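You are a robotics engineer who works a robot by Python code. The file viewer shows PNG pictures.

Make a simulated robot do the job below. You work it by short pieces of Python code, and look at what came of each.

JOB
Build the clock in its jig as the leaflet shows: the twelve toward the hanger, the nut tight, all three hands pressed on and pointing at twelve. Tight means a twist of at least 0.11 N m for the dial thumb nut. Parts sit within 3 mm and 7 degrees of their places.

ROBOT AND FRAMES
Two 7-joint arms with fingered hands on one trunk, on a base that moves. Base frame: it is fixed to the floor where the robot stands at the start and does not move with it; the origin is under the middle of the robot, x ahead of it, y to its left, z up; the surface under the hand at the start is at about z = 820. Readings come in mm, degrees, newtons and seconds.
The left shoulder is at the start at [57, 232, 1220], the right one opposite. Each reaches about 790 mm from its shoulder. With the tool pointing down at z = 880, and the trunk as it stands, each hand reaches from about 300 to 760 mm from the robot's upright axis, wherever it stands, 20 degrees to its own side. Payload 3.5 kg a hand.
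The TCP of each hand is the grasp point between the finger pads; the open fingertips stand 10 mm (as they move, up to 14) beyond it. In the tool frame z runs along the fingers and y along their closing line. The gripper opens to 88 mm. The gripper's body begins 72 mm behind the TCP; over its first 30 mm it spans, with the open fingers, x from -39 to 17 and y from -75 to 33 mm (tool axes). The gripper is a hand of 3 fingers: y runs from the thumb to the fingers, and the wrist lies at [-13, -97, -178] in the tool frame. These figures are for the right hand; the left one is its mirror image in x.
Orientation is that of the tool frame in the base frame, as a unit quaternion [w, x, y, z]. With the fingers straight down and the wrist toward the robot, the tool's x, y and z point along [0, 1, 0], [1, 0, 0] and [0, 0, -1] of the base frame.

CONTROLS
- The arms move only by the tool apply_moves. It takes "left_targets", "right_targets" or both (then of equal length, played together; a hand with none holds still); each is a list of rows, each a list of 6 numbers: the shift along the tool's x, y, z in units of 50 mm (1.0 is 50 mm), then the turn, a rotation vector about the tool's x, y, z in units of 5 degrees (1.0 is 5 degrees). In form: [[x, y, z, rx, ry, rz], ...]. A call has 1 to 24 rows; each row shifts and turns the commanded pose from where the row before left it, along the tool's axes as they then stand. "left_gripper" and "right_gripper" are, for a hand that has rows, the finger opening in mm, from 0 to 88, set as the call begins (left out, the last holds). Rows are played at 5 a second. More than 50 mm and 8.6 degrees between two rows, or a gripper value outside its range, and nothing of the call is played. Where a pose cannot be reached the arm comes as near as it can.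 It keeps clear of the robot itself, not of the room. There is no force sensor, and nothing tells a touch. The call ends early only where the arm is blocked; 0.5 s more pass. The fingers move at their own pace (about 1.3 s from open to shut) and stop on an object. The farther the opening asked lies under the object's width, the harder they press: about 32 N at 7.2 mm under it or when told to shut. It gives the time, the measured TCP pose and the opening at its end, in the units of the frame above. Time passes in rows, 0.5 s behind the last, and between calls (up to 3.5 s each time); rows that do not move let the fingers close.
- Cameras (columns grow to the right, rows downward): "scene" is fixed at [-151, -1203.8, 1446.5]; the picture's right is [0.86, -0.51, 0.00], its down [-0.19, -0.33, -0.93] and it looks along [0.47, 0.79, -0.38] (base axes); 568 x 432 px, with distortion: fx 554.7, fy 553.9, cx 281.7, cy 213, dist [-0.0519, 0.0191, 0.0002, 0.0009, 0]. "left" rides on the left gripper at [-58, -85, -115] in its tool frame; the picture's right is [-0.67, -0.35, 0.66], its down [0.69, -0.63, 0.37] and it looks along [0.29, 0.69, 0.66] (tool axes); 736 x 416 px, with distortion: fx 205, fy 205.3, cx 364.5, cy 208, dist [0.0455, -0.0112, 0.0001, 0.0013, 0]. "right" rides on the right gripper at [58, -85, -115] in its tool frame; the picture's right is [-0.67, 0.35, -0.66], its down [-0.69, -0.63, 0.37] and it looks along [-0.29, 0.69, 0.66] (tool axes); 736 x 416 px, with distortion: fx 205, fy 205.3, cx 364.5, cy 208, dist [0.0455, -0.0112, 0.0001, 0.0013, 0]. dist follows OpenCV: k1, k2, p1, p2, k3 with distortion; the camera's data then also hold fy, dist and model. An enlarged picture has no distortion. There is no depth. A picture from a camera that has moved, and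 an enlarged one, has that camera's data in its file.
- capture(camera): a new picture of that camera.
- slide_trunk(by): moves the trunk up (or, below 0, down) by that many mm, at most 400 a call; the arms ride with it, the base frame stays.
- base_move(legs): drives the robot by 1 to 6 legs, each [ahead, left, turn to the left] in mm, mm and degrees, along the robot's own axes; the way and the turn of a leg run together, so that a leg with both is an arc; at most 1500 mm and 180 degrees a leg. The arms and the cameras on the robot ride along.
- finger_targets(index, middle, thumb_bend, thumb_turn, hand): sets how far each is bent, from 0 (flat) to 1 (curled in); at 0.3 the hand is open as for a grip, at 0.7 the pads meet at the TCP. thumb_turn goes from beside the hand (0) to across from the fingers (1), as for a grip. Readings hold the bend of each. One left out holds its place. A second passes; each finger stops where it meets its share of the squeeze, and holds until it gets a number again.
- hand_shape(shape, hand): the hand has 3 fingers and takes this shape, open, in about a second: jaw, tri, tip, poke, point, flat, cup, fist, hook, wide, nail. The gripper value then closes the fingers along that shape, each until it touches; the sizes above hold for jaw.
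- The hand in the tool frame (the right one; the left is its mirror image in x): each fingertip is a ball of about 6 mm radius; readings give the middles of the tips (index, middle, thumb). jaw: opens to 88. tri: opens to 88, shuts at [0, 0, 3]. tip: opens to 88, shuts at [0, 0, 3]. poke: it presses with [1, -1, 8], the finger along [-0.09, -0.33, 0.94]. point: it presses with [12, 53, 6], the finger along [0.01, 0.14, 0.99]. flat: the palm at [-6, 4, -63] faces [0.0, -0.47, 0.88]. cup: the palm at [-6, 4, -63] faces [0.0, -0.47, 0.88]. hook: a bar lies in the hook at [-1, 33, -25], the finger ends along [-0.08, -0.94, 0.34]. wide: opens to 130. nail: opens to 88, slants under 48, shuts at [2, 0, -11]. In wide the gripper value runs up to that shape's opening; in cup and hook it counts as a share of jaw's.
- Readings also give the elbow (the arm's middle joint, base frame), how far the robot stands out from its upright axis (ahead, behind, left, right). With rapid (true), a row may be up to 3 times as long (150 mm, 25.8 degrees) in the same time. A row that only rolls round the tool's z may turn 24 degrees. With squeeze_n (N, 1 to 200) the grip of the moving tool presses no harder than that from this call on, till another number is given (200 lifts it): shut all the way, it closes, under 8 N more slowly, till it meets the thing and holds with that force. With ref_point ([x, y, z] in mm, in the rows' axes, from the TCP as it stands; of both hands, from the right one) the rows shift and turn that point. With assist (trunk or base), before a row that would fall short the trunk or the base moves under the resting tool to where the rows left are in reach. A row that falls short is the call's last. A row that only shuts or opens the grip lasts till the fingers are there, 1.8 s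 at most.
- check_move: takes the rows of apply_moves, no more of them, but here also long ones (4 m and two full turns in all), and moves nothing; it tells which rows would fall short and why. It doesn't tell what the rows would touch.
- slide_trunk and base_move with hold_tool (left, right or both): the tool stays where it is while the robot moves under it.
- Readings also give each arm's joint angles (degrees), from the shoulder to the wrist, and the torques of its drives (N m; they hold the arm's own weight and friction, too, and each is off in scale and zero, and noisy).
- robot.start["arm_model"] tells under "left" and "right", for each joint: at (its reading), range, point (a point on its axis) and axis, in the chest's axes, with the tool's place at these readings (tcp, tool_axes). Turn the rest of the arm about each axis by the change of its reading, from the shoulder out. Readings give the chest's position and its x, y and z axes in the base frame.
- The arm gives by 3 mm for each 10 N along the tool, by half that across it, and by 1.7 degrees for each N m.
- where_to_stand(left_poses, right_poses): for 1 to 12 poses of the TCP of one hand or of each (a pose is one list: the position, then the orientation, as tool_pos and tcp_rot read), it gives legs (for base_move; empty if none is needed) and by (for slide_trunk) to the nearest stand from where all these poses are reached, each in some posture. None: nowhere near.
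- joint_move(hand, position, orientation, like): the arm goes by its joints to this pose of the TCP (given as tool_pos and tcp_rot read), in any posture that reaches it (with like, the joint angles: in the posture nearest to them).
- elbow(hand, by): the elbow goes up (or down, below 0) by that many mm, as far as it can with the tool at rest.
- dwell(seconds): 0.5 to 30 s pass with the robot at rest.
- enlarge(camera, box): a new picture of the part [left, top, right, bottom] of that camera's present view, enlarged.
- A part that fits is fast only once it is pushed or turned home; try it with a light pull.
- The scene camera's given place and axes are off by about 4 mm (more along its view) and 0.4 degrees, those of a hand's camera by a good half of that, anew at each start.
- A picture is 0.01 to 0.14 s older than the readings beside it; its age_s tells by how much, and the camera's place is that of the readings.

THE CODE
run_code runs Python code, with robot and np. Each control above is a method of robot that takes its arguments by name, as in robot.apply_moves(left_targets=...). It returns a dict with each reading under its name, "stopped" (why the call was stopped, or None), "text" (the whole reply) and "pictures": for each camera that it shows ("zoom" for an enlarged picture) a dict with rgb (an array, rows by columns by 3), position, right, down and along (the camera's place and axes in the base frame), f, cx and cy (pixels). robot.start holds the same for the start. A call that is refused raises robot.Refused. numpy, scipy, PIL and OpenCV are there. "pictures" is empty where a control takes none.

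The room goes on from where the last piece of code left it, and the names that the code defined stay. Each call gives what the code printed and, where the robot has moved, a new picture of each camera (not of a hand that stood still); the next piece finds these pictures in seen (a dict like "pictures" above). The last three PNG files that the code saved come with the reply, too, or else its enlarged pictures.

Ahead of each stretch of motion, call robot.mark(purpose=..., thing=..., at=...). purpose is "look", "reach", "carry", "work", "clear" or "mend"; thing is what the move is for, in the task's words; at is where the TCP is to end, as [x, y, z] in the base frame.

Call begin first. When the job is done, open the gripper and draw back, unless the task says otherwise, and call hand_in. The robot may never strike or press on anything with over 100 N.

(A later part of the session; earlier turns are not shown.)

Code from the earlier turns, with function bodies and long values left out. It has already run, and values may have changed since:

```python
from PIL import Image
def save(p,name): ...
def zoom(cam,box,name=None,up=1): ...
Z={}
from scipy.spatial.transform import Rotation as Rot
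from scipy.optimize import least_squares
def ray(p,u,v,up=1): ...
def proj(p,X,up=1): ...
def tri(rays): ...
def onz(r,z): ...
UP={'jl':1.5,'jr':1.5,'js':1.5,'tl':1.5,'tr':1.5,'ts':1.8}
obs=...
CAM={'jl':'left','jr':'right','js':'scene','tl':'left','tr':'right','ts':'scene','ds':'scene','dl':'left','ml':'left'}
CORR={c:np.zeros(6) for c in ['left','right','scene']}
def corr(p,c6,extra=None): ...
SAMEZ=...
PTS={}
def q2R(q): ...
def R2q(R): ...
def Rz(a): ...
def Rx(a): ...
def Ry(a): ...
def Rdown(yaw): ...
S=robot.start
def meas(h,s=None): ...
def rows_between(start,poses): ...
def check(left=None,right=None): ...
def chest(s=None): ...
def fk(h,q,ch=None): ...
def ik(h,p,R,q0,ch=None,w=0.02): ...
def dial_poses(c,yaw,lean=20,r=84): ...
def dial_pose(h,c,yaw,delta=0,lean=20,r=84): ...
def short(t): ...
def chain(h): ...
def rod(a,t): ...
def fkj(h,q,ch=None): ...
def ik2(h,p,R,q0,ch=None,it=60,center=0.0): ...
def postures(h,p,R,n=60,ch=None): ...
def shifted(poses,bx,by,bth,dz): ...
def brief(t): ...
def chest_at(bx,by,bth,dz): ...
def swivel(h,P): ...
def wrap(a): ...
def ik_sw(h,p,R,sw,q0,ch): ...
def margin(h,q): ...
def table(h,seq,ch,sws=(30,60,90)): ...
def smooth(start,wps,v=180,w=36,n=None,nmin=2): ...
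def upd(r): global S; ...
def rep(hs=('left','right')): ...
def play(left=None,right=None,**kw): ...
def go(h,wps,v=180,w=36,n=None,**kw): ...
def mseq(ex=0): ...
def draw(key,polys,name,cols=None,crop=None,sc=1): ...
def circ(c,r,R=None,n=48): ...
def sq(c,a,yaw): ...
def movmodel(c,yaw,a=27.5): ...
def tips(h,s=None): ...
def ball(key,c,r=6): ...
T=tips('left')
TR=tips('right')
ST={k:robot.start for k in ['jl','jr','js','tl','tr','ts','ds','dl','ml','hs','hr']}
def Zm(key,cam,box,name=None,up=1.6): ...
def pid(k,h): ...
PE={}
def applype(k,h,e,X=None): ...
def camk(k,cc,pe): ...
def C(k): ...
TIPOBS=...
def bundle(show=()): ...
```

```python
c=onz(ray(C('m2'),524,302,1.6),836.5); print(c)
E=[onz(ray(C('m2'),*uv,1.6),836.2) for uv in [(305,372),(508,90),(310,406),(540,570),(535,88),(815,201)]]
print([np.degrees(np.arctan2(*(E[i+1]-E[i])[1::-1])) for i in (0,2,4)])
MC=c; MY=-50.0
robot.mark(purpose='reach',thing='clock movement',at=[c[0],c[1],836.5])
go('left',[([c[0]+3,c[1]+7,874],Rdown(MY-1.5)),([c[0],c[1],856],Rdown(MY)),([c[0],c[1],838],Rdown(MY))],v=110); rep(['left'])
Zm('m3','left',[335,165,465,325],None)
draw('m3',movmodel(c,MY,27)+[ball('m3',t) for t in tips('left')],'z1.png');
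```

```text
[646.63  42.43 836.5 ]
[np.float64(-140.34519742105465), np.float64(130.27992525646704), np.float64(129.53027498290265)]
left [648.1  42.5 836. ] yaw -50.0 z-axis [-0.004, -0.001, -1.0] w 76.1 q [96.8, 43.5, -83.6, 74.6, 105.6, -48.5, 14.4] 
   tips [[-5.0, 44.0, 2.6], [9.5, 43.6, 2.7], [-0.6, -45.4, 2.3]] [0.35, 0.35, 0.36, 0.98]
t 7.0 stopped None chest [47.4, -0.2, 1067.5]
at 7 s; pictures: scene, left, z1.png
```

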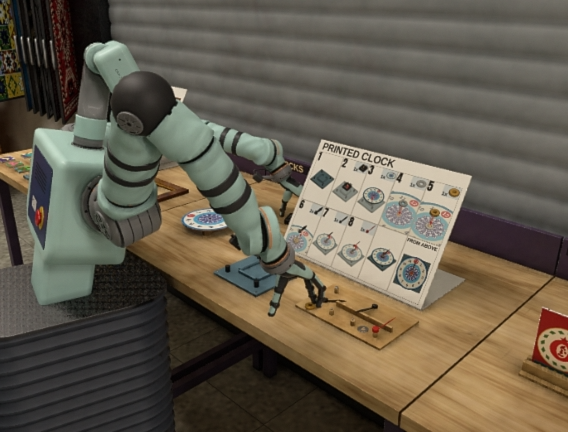

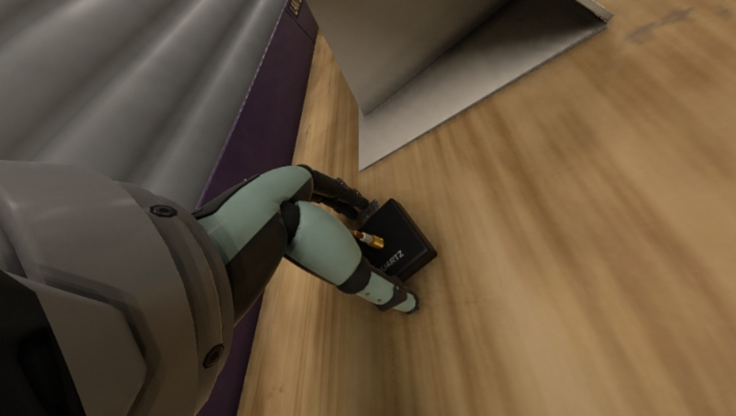

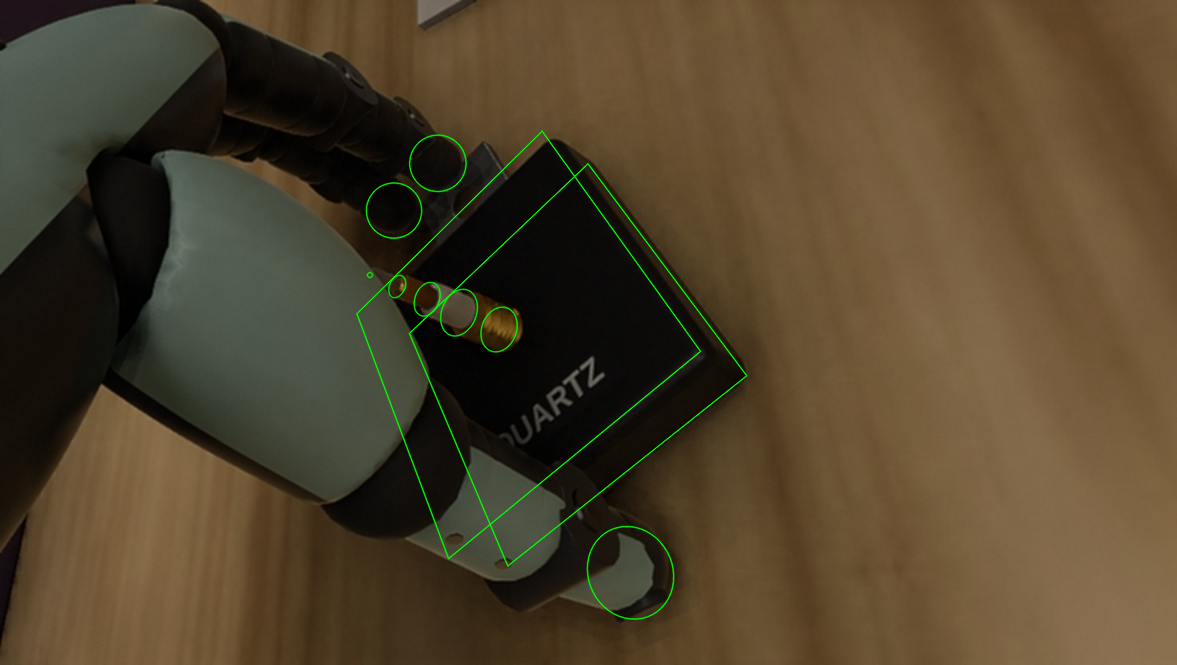

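```python
upd(robot.apply_moves(left_targets=[[0]*6],left_gripper=0,squeeze_n=15)); rep(['left'])
Zm('m4','left',[335,165,465,325],None)
draw('m4',movmodel(c,MY,27)+[ball('m4',t) for t in tips('left')],'z1.png');
JC=np.mean([PTS[n] for n in ['screwNR','screwFR','screwFL','screwNL','postNR','postFR','postFL','postNL']],0); 
d=PTS['screwFR']+PTS['screwFL']-PTS['screwNR']-PTS['screwNL']; JY=np.degrees(np.arctan2(d[1],d[0])); print(JC,JY)
print(check(left=[([640,45,865],Rdown(-50)),([520,0,885],Rdown(-28)),([420,-140,880],Rdown(7)),([JC[0],JC[1],862],Rdown(JY)),([JC[0],JC[1],843],Rdown(JY))]))
```

```text
left [648.1  42.8 835.8] yaw -50.0 z-axis [-0.003, 0.001, -1.0] w 50.7 q [96.8, 43.5, -83.6, 74.7, 105.6, -48.5, 14.4] 
   tips [[-4.2, 31.4, 2.5], [8.4, 31.9, 2.6], [0.4, -32.2, 3.9]] [0.47, 0.46, 0.48, 1.0]
t 8.7 stopped None chest [47.4, -0.3, 1067.4]
[ 399.22 -180.78  836.2 ] 13.995709168218788
every row is in reach
left fingertips at the last pose, as now bent (base frame): [[431.0, -178.0, 843.0], [429.0, -165.0, 843.0], [369.0, -189.0, 843.0]]
at 9 s; pictures: scene, left, z1.png
```

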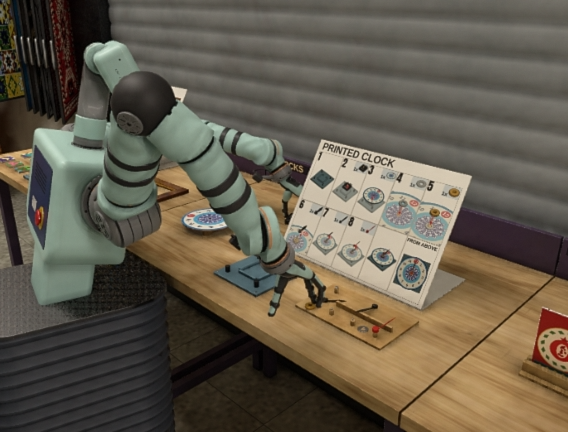

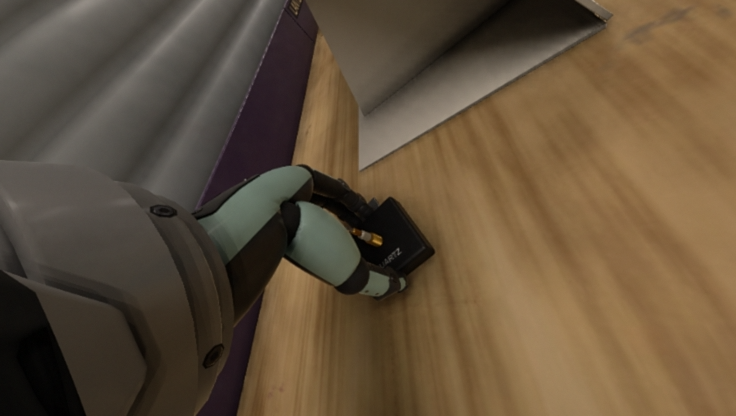

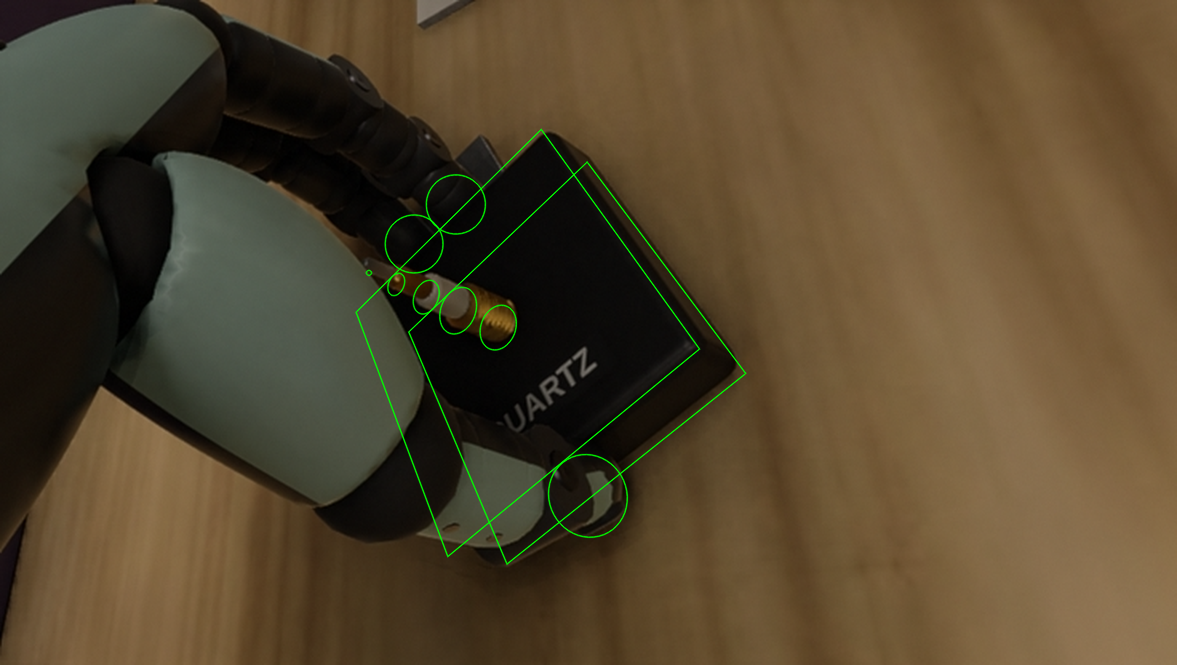

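```python
robot.mark(purpose='carry',thing='clock movement',at=[JC[0],JC[1],844])
go('left',[([644,44,862],Rdown(-50)),([530,10,885],Rdown(-29)),([420,-135,882],Rdown(6)),([JC[0],JC[1],862],Rdown(JY))],v=190); rep(['left'])
Zm('m5','left',[315,140,520,330],'z1.png')
Zm('m5s','scene',[210,232,305,304],'z2.png',1.8)
Zm('m5r','right',[40,0,270,125],'z3.png')
```

```text
left [ 398.6 -181.   863.9] yaw 14.4 z-axis [0.0, 0.0, -1.0] w 50.2 q [117.6, -0.1, -85.2, 87.0, 108.6, -119.9, 167.1] 
   tips [[-5.0, 31.4, 4.6], [8.8, 32.4, 4.5], [-1.6, -32.5, 2.9]] [0.47, 0.47, 0.48, 0.99]
t 12.1 stopped None chest [45.5, -2.2, 1069.1]
at 12 s; pictures: scene, left, z1.png, z2.png, z3.png
```

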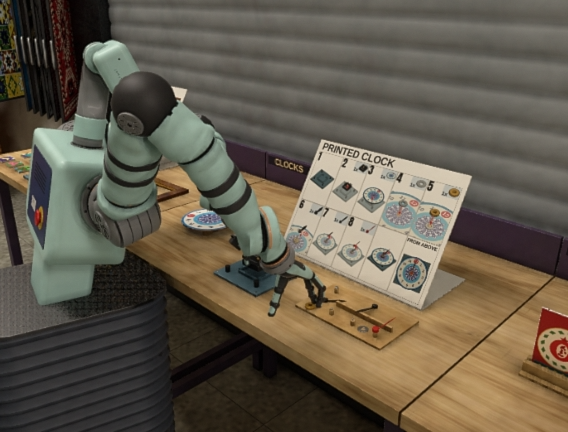

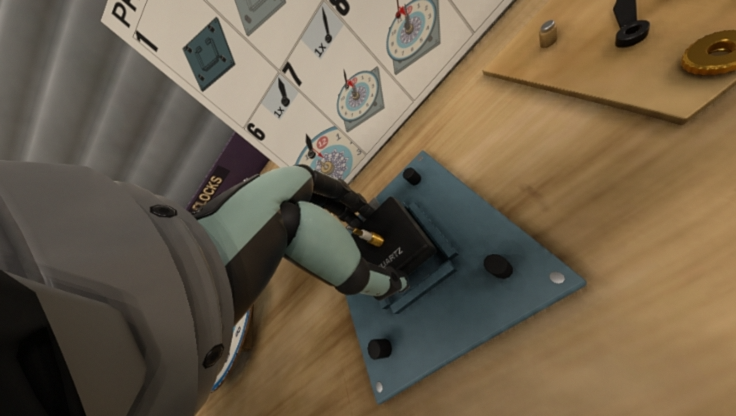

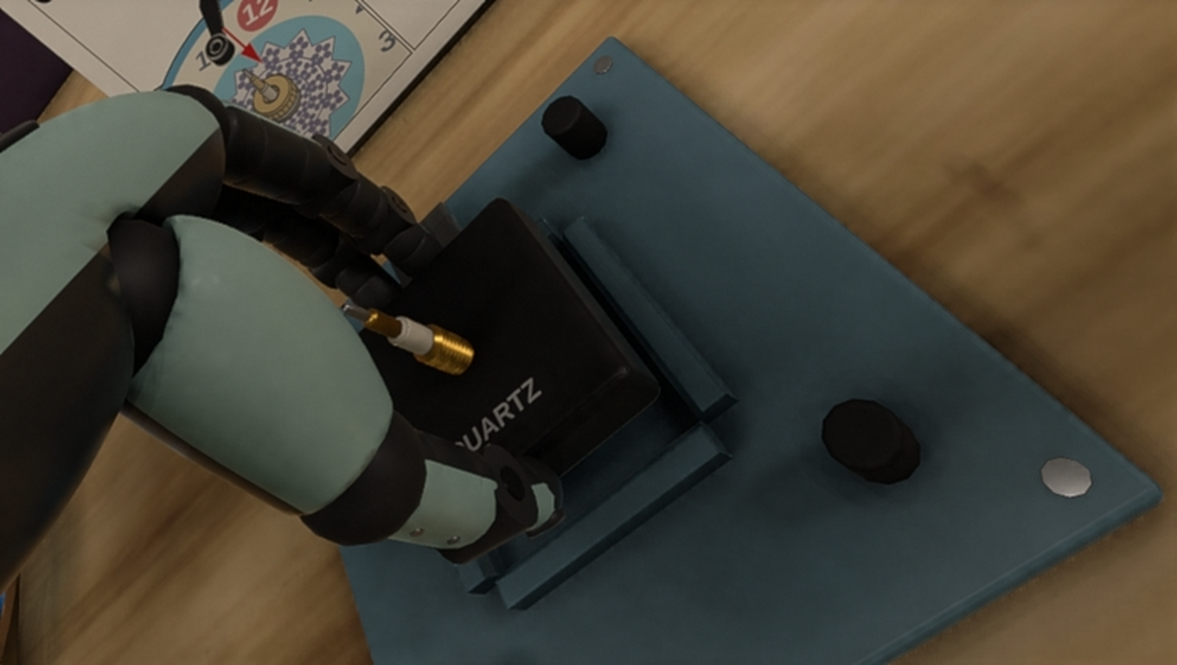

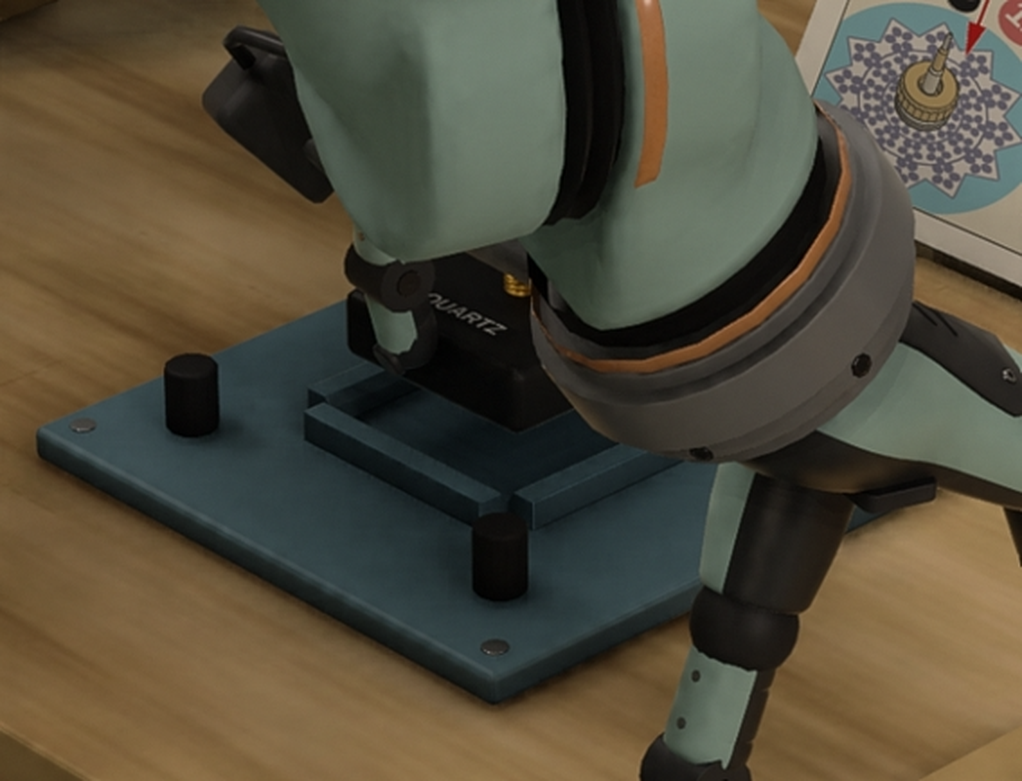

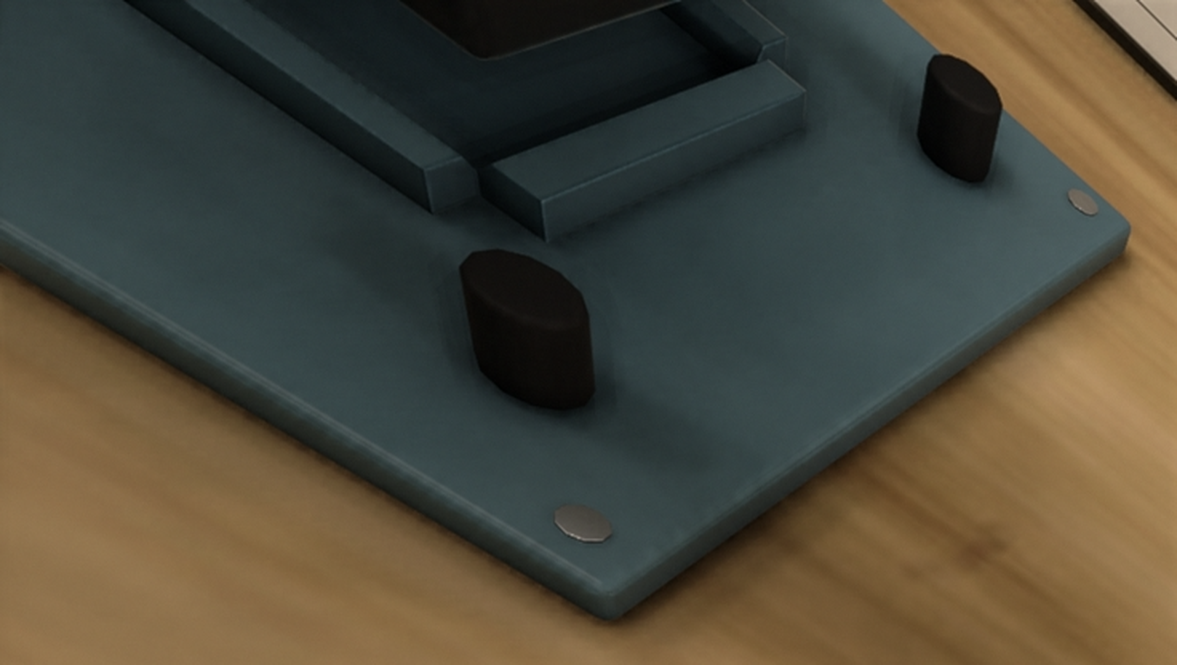

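```python
obs['screwFR'].update({'m5':(603,66),'m5r':(1082,202)}); obs['screwNR'].update({'m5':(1066,477),'m5r':(583,523),'m5s':(494,647)}); obs['screwNL']['m5s']=(82,425)
obs['postNR'].update({'m5':(864,434),'m5s':(499,523),'m5r':(523,288)}); obs['postFR'].update({'m5':(562,114),'m5r':(965,85)}); obs['postNL']['m5s']=(191,362)
obs['sb5']={'m5':(457,358),'m5s':(516,291)}; obs['Z5']={'m5':(528,392),'m5s':(496,328)}
TIPOBS=[(k,h,i,uv,np.hypot(sg,0.6)) for k,h,i,uv,sg in TIPOBS]
bundle(['screwNR','screwFR','screwFL','screwNL','postNR','postFR','sb5','Z5'])
def jigfit():
    global JC,JY
    JC=np.mean([PTS[n] for n in ['screwNR','screwFR','screwFL','screwNL','postNR','postFR','postFL','postNL']],0)
    d=PTS['screwFR']+PTS['screwFL']-PTS['screwNR']-PTS['screwNL']; e=PTS['screwFL']+PTS['screwNL']-PTS['screwFR']-PTS['screwNR']
    JY=(np.degrees(np.arctan2(d[1],d[0]))+np.degrees(np.arctan2(e[1],e[0]))-90)/2; print('jig',JC,JY)
jigfit()
c5=PTS['sb5']; zj=PTS['screwNR'][2]-0.5
pk=[sq([JC[0],JC[1],zj],27.7,JY),sq([JC[0],JC[1],zj+6],33.5,JY)]
for i,k in enumerate(['m5','m5s','m5r']):
    draw(k,movmodel(c5,14.4,26.7)+pk,'z%d.png'%(i+1),[(0,255,0)]*7+[(255,0,0)]*2)
```

```text
screwFR [ 480.11 -229.53  828.6 ] [0.28 0.1  0.29 0.13 0.3  0.19]
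screwFL [ 447.74 -100.02  828.62] [0.07 0.07]
screwNL [ 318.32 -132.38  828.59] [0.11 0.36 0.16 0.17]
screwNR [ 350.43 -261.8   828.58] [0.35 0.21 0.1  0.05 0.15 0.08 0.17]
postFR [ 459.32 -217.44  843.55] [0.3  0.13 0.4  0.15 0.27 0.17]
postNR [ 362.6  -241.44  843.65] [0.24 0.33 0.3  0.1  0.12 0.22 0.09]
sb5 [ 400.47 -180.83  861.6 ] [0.51 0.51]
Z5 [ 386.74 -195.24  862.18] [0.42 0.42]
{'left': array([-1.94,  3.04, -1.76,  0.01, -0.07, -0.13]), 'right': array([-0.48,  1.07, -1.84,  0.04, -0.06, -0.24]), 'scene': array([ 2.6 ,  0.95,  6.24,  0.29,  0.08, -0.2 ])} cost 33.62505453770457 n 148
   ('left', 398.6, -181.0, 863.9) [ 0.34 -0.24  0.03 -0.02 -0.    0.02]
   ('left', 406.3, -10.5, 1153.8) [ 0.11  0.04  0.13  0.   -0.04 -0.02]
   ('left', 669.6, 102.4, 882.7) [-0.19 -0.01 -0.3   0.    0.   -0.01]
   ('right', 335.9, -431.3, 1023.8) [-0.11 -0.44  0.22 -0.09 -0.01 -0.06]
   ('right', 343.3, -430.3, 882.2) [-0.11  0.25  0.14  0.04 -0.01  0.04]
   ('right', 343.6, -430.4, 882.2) [-0.08  0.38 -0.2   0.04 -0.02  0.03]
jig [ 399.07 -180.99  836.11] 13.99305141103941
at 12 s; pictures: z1.png, z2.png, z3.png
```

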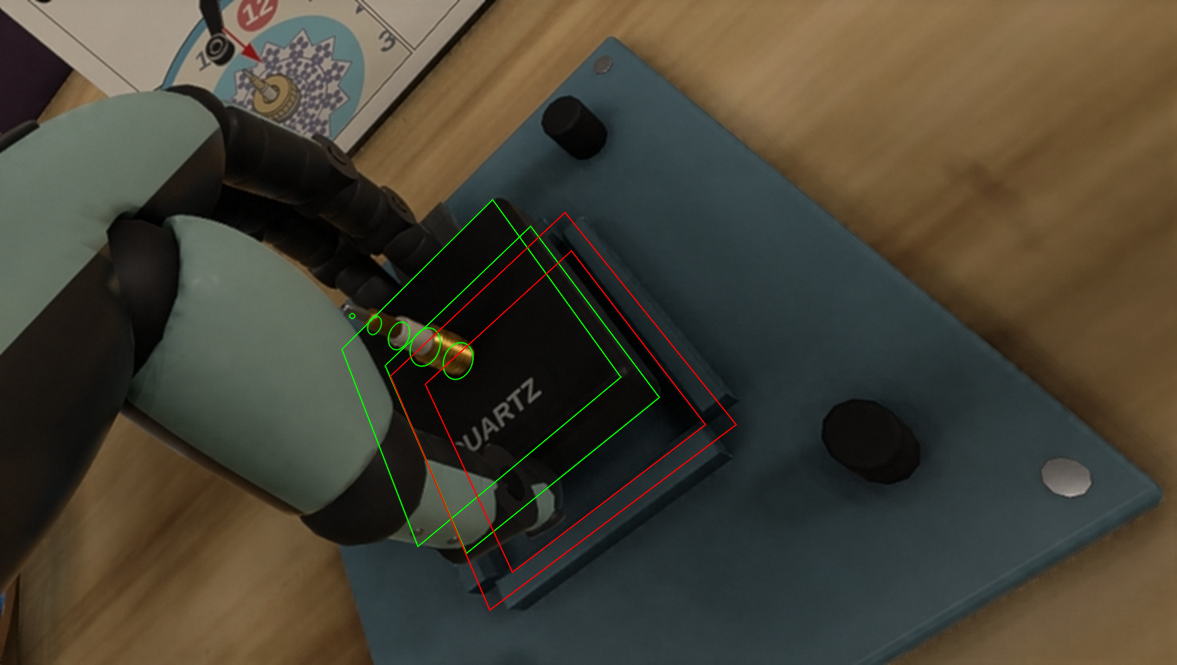

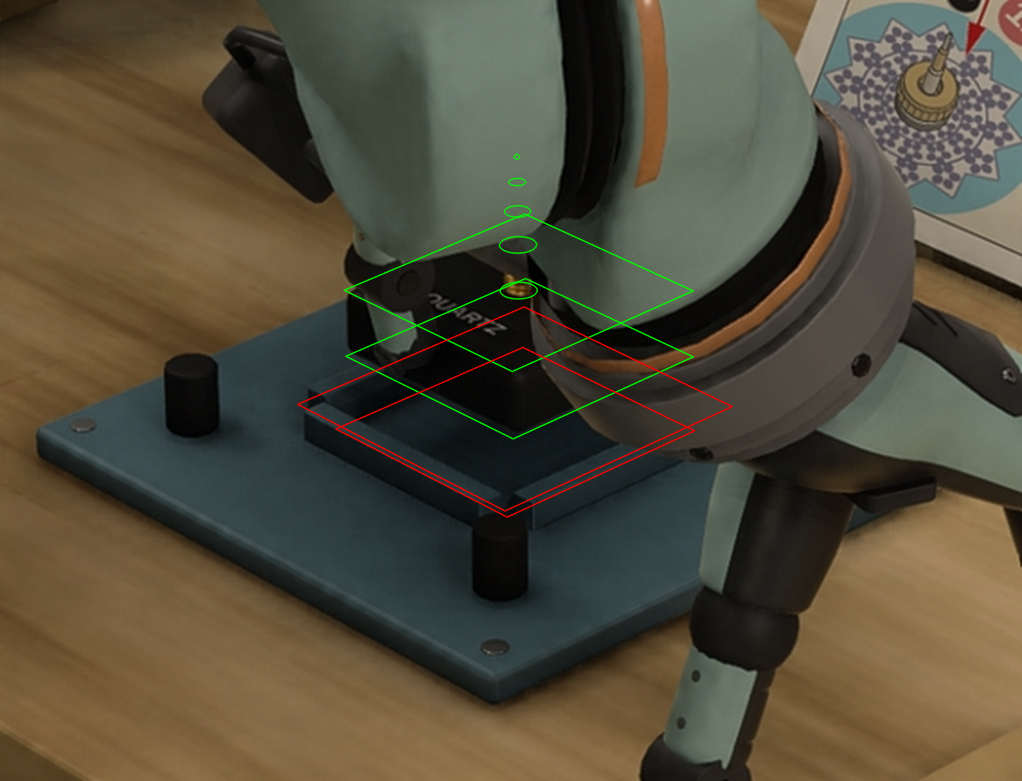

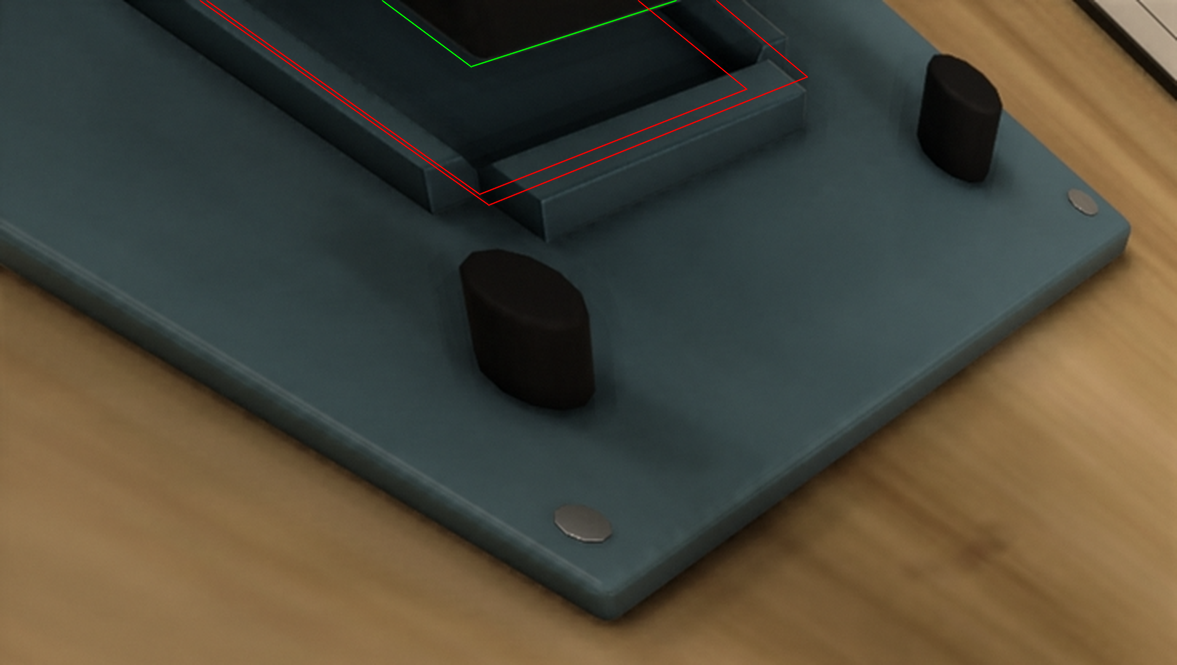

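```python
p,R=meas('left'); t=np.array([p[0]-1.2,p[1]-0.2,845.0])
go('left',[(t+[0,0,9],Rdown(JY)),(t,Rdown(JY))],v=35); rep(['left'])
Zm('m6','left',[315,140,520,330],None); Zm('m6s','scene',[210,232,305,304],None,1.8); Zm('m6r','right',[40,0,270,125],None)
for i,k in enumerate(['m6','m6s','m6r']):
    draw(k,movmodel([JC[0],JC[1],844],JY,26.7),'z%d.png'%(i+1))
```

```text
left [ 398.2 -181.2  849. ] yaw 13.8 z-axis [0.003, -0.002, -1.0] w 49.8 q [115.4, -1.0, -85.8, 86.7, 105.9, -119.8, 167.0] 
   tips [[-5.0, 31.4, 4.6], [9.8, 31.1, 3.4], [-1.6, -32.5, 2.9]] [0.47, 0.47, 0.48, 0.99]
t 13.2 stopped None chest [44.3, -2.4, 1068.1]
at 13 s; pictures: scene, left, z1.png, z2.png, z3.png
```

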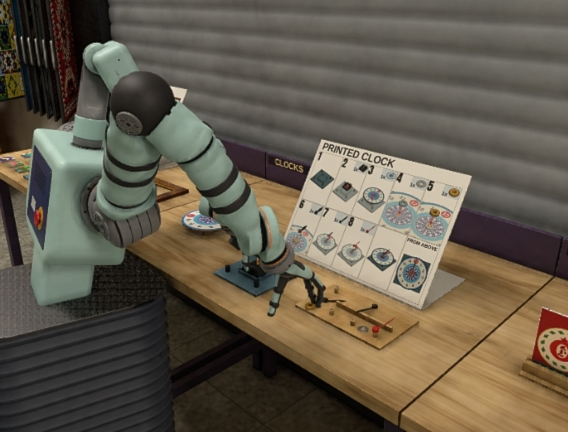

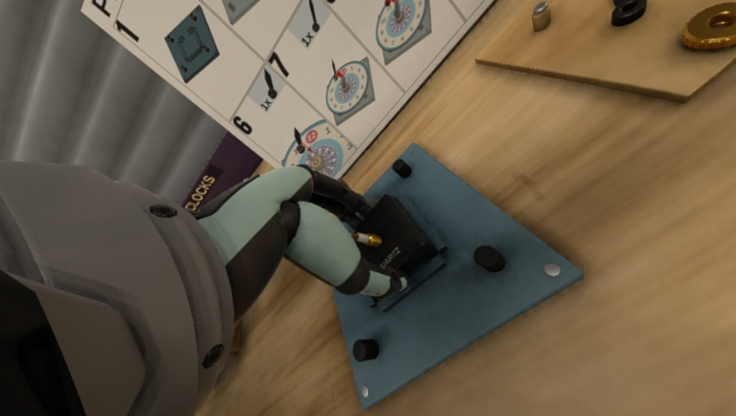

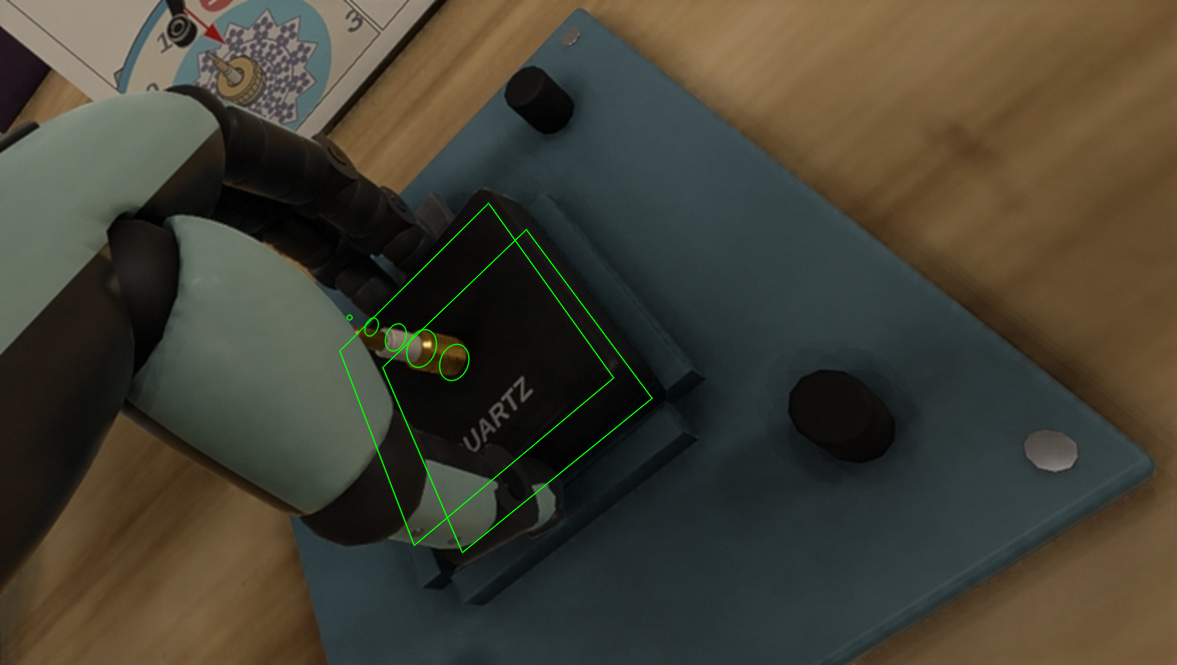

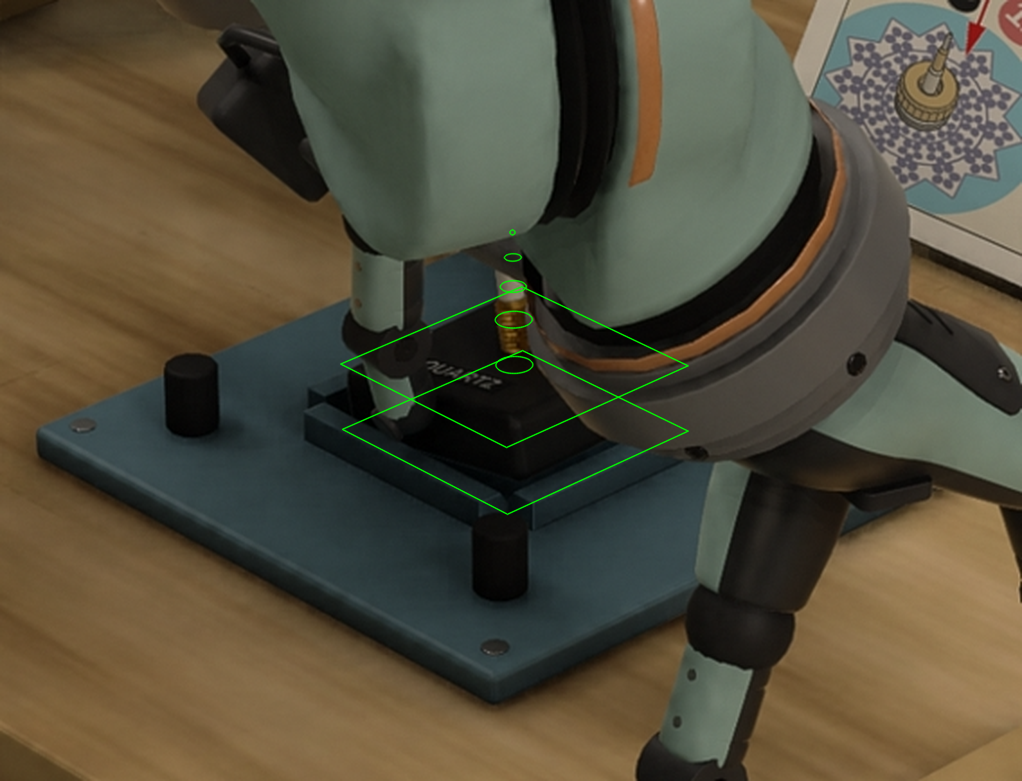

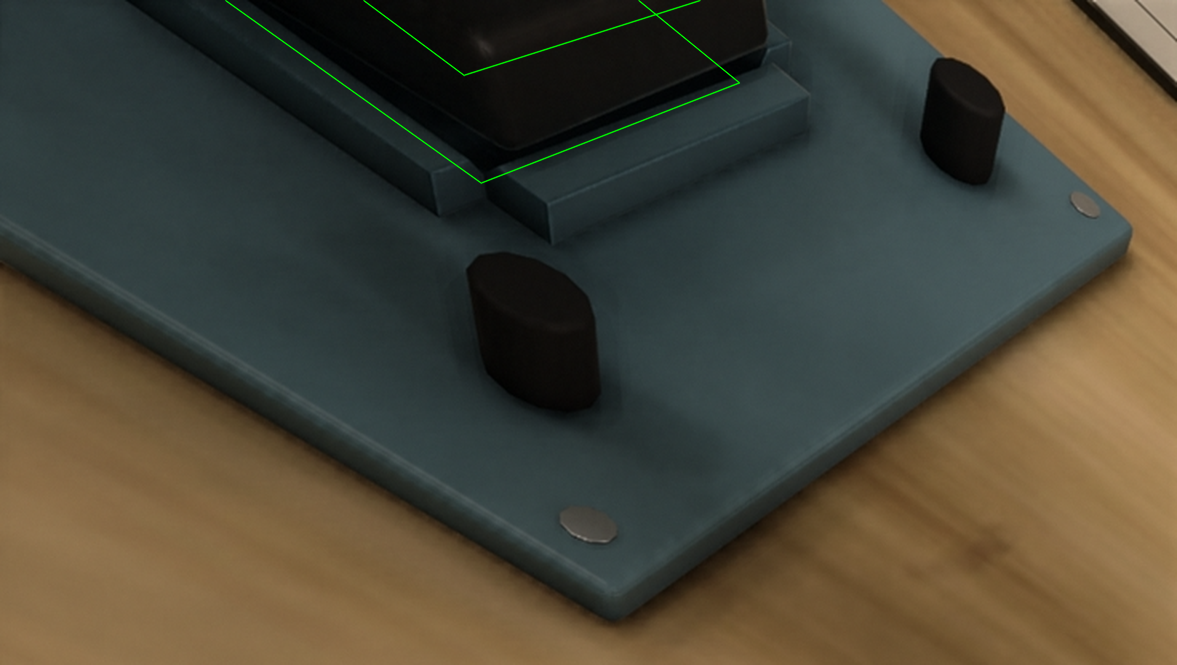

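```python
def bright(name,g=0.55):
    im=np.array(Image.open(name)).astype(float)/255; Image.fromarray((im**g*255).astype(np.uint8)).save(name)
Zm('m7','left',[350,180,455,270],'z1.png'); bright('z1.png')
Zm('m7r','right',[130,0,240,50],'z2.png'); bright('z2.png')
Zm('m7s','scene',[232,252,282,290],'z3.png',1.8); bright('z3.png')
print(S['left_joint torques'])
```

```text
[9.33, 3.74, 3.54, -1.85, 0.09, 0.11, 0.09]
at 13 s; pictures: z1.png, z2.png, z3.png
```

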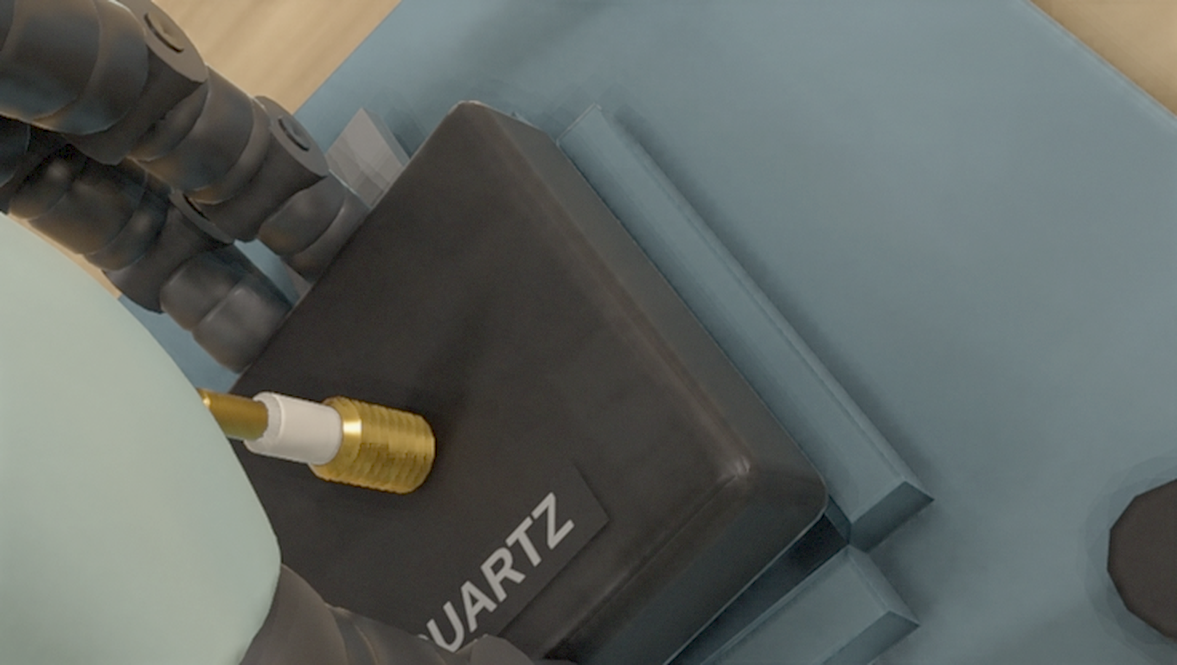

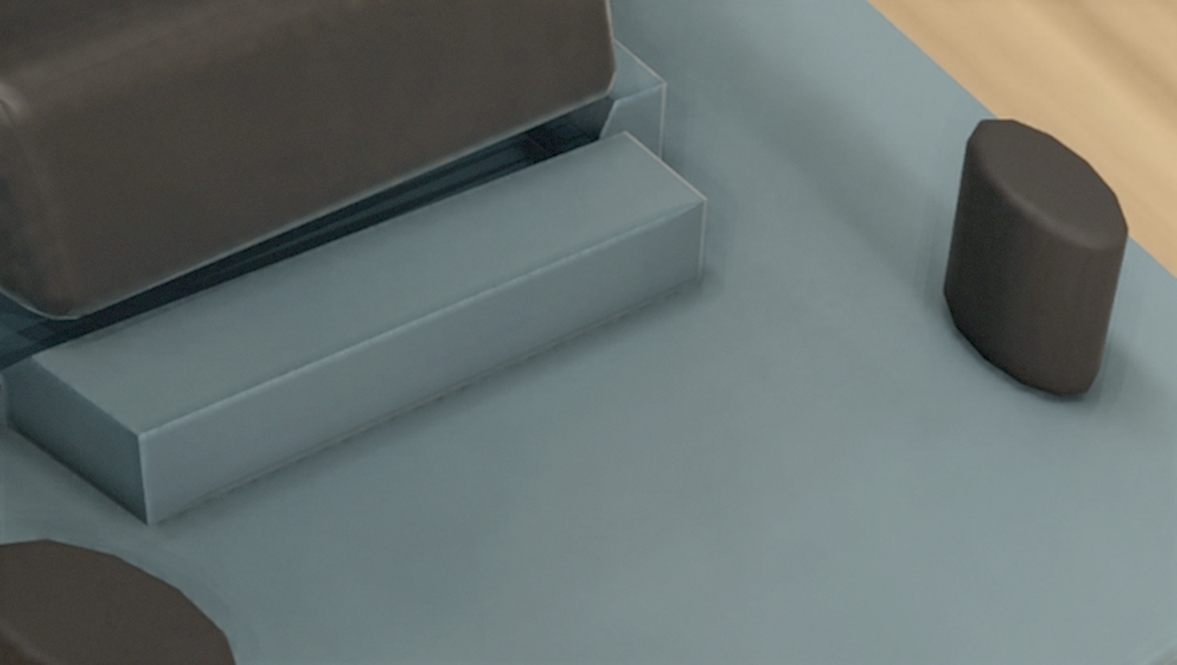

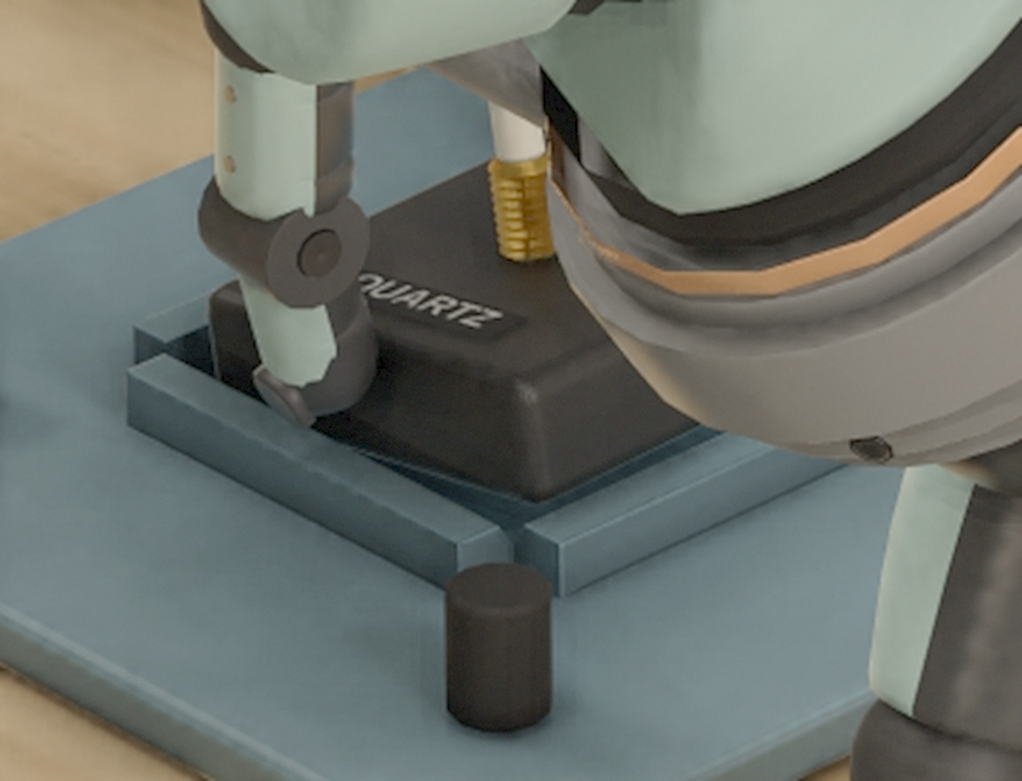

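```python
def J(X): return Rz(-JY)@(np.array(X)-[JC[0],JC[1],0])
def T(**o):
    X,e=tri([ray(C(k),*uv,UP[k]) for k,uv in o.items()]); return X,e
for n,o in {'NRbottom':dict(m7=(824,500),m7r=(62,316),m7s=(538,499)),'NRtop':dict(m7=(741,465),m7r=(4,100),m7s=(529,395)),'rwall near outer top':dict(m7=(908,484),m7r=(141,434),m7s=(558,543)),'rwall near outer bot':dict(m7=(934,498),m7r=(149,524),m7s=(561,595)),'nwall right outer top':dict(m7=(890,614),m7s=(458,543)),'shaft base':dict(m7=(408,456),m7s=(527,252)),'shaft step':dict(m7=(334,440),m7s=(519,162)),'Z':dict(m7=(552,517),m7s=(484,318))}.items():
    X,e=T(**o); print(n,J(X),e)
zt=834.3
for n,uv in {'stub top outer':(665,84),'stub top inner':(614,99),'rw far outer':(706,199),'rw far inner':(625,131),'rw near outer':(141,434),'rw near inner':(35,355),'FR bottom':(612,85),'FR bottom2':(606,93)}.items():
    print(n,J(onz(ray(C('m7r'),*uv,1.6),zt)))
```

```text
NRbottom [-27.94 -31.77 838.48] [1.26 0.67 0.59]
NRtop [-27.46 -30.19 850.81] [0.79 0.36 0.45]
rwall near outer top [-30.62 -37.88 836.51] [1.23 0.68 0.6 ]
rwall near outer bot [-30.23 -37.78 829.64] [0.96 0.31 0.66]
nwall right outer top [-38.53 -29.74 836.15] [0.89 0.89]
shaft base [ -3.15  -3.25 849.7 ] [0.55 0.55]
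shaft step [ -3.93  -2.46 860.89] [0.95 0.95]
Z [-19.67 -13.74 851.17] [0.82 0.82]
stub top outer [ 36.7  -28.53 834.3 ]
stub top inner [ 31.05 -28.3  834.3 ]
rw far outer [ 28.84 -36.44 834.3 ]
rw far inner [ 28.87 -30.46 834.3 ]
rw near outer [-27.79 -36.33 834.3 ]
rw near inner [-27.63 -30.35 834.3 ]
FR bottom [ 32.24 -27.41 834.3 ]
FR bottom2 [ 30.99 -27.76 834.3 ]
at 13 s; pictures: none, as the robot has not moved
```

```python
def resect(k,pts,sp=3,sr=0.3):
    h=CAM[k]; pi=pid(k,h)
    def f(e):
        c=camk(k,CORR,{pi:e}); out=[]
        for kk,X,uv in pts:
            c=camk(kk,CORR,{pi:e}); out+=list((proj(c,X,UP[kk])-uv)/1.5)
        return np.r_[out,e[:3]/sp,e[3:]/sr]
    s=least_squares(f,np.zeros(6)); PE[pi]=s.x; print(k,'pose err',s.x,'res',s.fun[:-6]*1.5)
print(Z['m6']['position'],Z['m7']['position'],Z['m6r']['position'],Z['m7r']['position'],Z['m5r']['position'])
resect('m6',[('m6',PTS['screwFR'],(570,37)),('m6',PTS['screwNR'],(1050,451)),('m6',PTS['postNR'],(832,407)),('m6',PTS['postFR'],(527,86))])
resect('m6r',[('m6r',PTS['screwFR'],(1085,204)),('m6r',PTS['screwNR'],(588,525)),('m6r',PTS['postNR'],(529,291)),('m6r',PTS['postFR'],(968,88))])
for n,o in {'NRbottom':dict(m7=(824,500),m7r=(62,316),m7s=(538,499)),'NRtop':dict(m7=(741,465),m7r=(4,100),m7s=(529,395)),'rwall near outer top':dict(m7=(908,484),m7r=(141,434),m7s=(558,543)),'rwall near outer bot':dict(m7=(934,498),m7r=(149,524),m7s=(561,595)),'nwall right outer top':dict(m7=(890,614),m7s=(458,543)),'shaft base':dict(m7=(408,456),m7s=(527,252)),'shaft step':dict(m7=(334,440),m7s=(519,162)),'Z':dict(m7=(552,517),m7s=(484,318))}.items():
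    X,e=T(**o); print(n,J(X),e)
```

```text
[ 328.1 -259.1  962.9] [ 328.1 -259.1  962.9] [ 264.5 -372.6 1002.5] [ 264.5 -372.6 1002.5] [ 265.3 -372.9 1002.6]
m6 pose err [ 1.48  1.23  1.62 -0.08  0.1   0.05] res [ 1.46  0.24  0.33 -0.4  -0.4   0.19 -1.38  0.11]
m6r pose err [0.4  0.13 0.47 0.1  0.02 0.08] res [-0.7   1.08 -0.38  0.05  0.52  0.19  0.41 -1.29]
NRbottom [-25.49 -29.96 837.07] [0.41 0.45 0.04]
NRtop [-24.88 -28.27 849.42] [0.11 0.17 0.25]
rwall near outer top [-28.31 -36.24 835.2 ] [0.37 0.46 0.15]
rwall near outer bot [-27.96 -36.17 828.32] [0.11 0.07 0.05]
nwall right outer top [-36.11 -27.97 834.71] [0.25 0.25]
shaft base [  0.2   -0.65 847.97] [0.28 0.28]
shaft step [ -0.41   0.3  859.15] [0.08 0.08]
Z [-16.59 -11.37 849.47] [0.07 0.07]
at 13 s; pictures: none, as the robot has not moved
```

```python
def nudge(h,ds,**kw):
    p,R=meas(h); rows=[list(map(float,np.r_[R.T@np.array(d[:3])/50,R.T@np.array(d[3:] if len(d)>3 else [0,0,0])/5])) for d in ds]
    if 'grip' in kw: kw[h+'_gripper']=kw.pop('grip')
    return upd(robot.apply_moves(**{h+'_targets':rows},**kw))
d=Rz(JY)@np.array([-0.8,2.6,0])
nudge('left',[d/2+[0,0,0.8],d/2,[0,0,-0.8]]); rep(['left'])
Zm('m8','left',[350,180,455,270],'z1.png'); bright('z1.png')
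Zm('m8r','right',[130,0,240,50],'z2.png'); bright('z2.png')
Zm('m8s','scene',[232,252,282,290],'z3.png',1.8); bright('z3.png')
print(S['left_joint torques'])
```

```text
left [ 396.9 -180.3  849.5] yaw 13.8 z-axis [0.005, -0.004, -1.0] w 49.8 q [115.5, -0.7, -85.9, 87.3, 106.0, -119.8, 167.5] 
   tips [[-5.0, 31.4, 4.6], [9.0, 31.1, 3.3], [-1.6, -32.5, 2.9]] [0.47, 0.47, 0.48, 0.99]
t 14.1 stopped None chest [44.7, -2.8, 1068.0]
[9.14, 3.1, 3.19, -1.31, 0.8, 0.31, -0.08]
at 14 s; pictures: scene, z1.png, z2.png, z3.png
```

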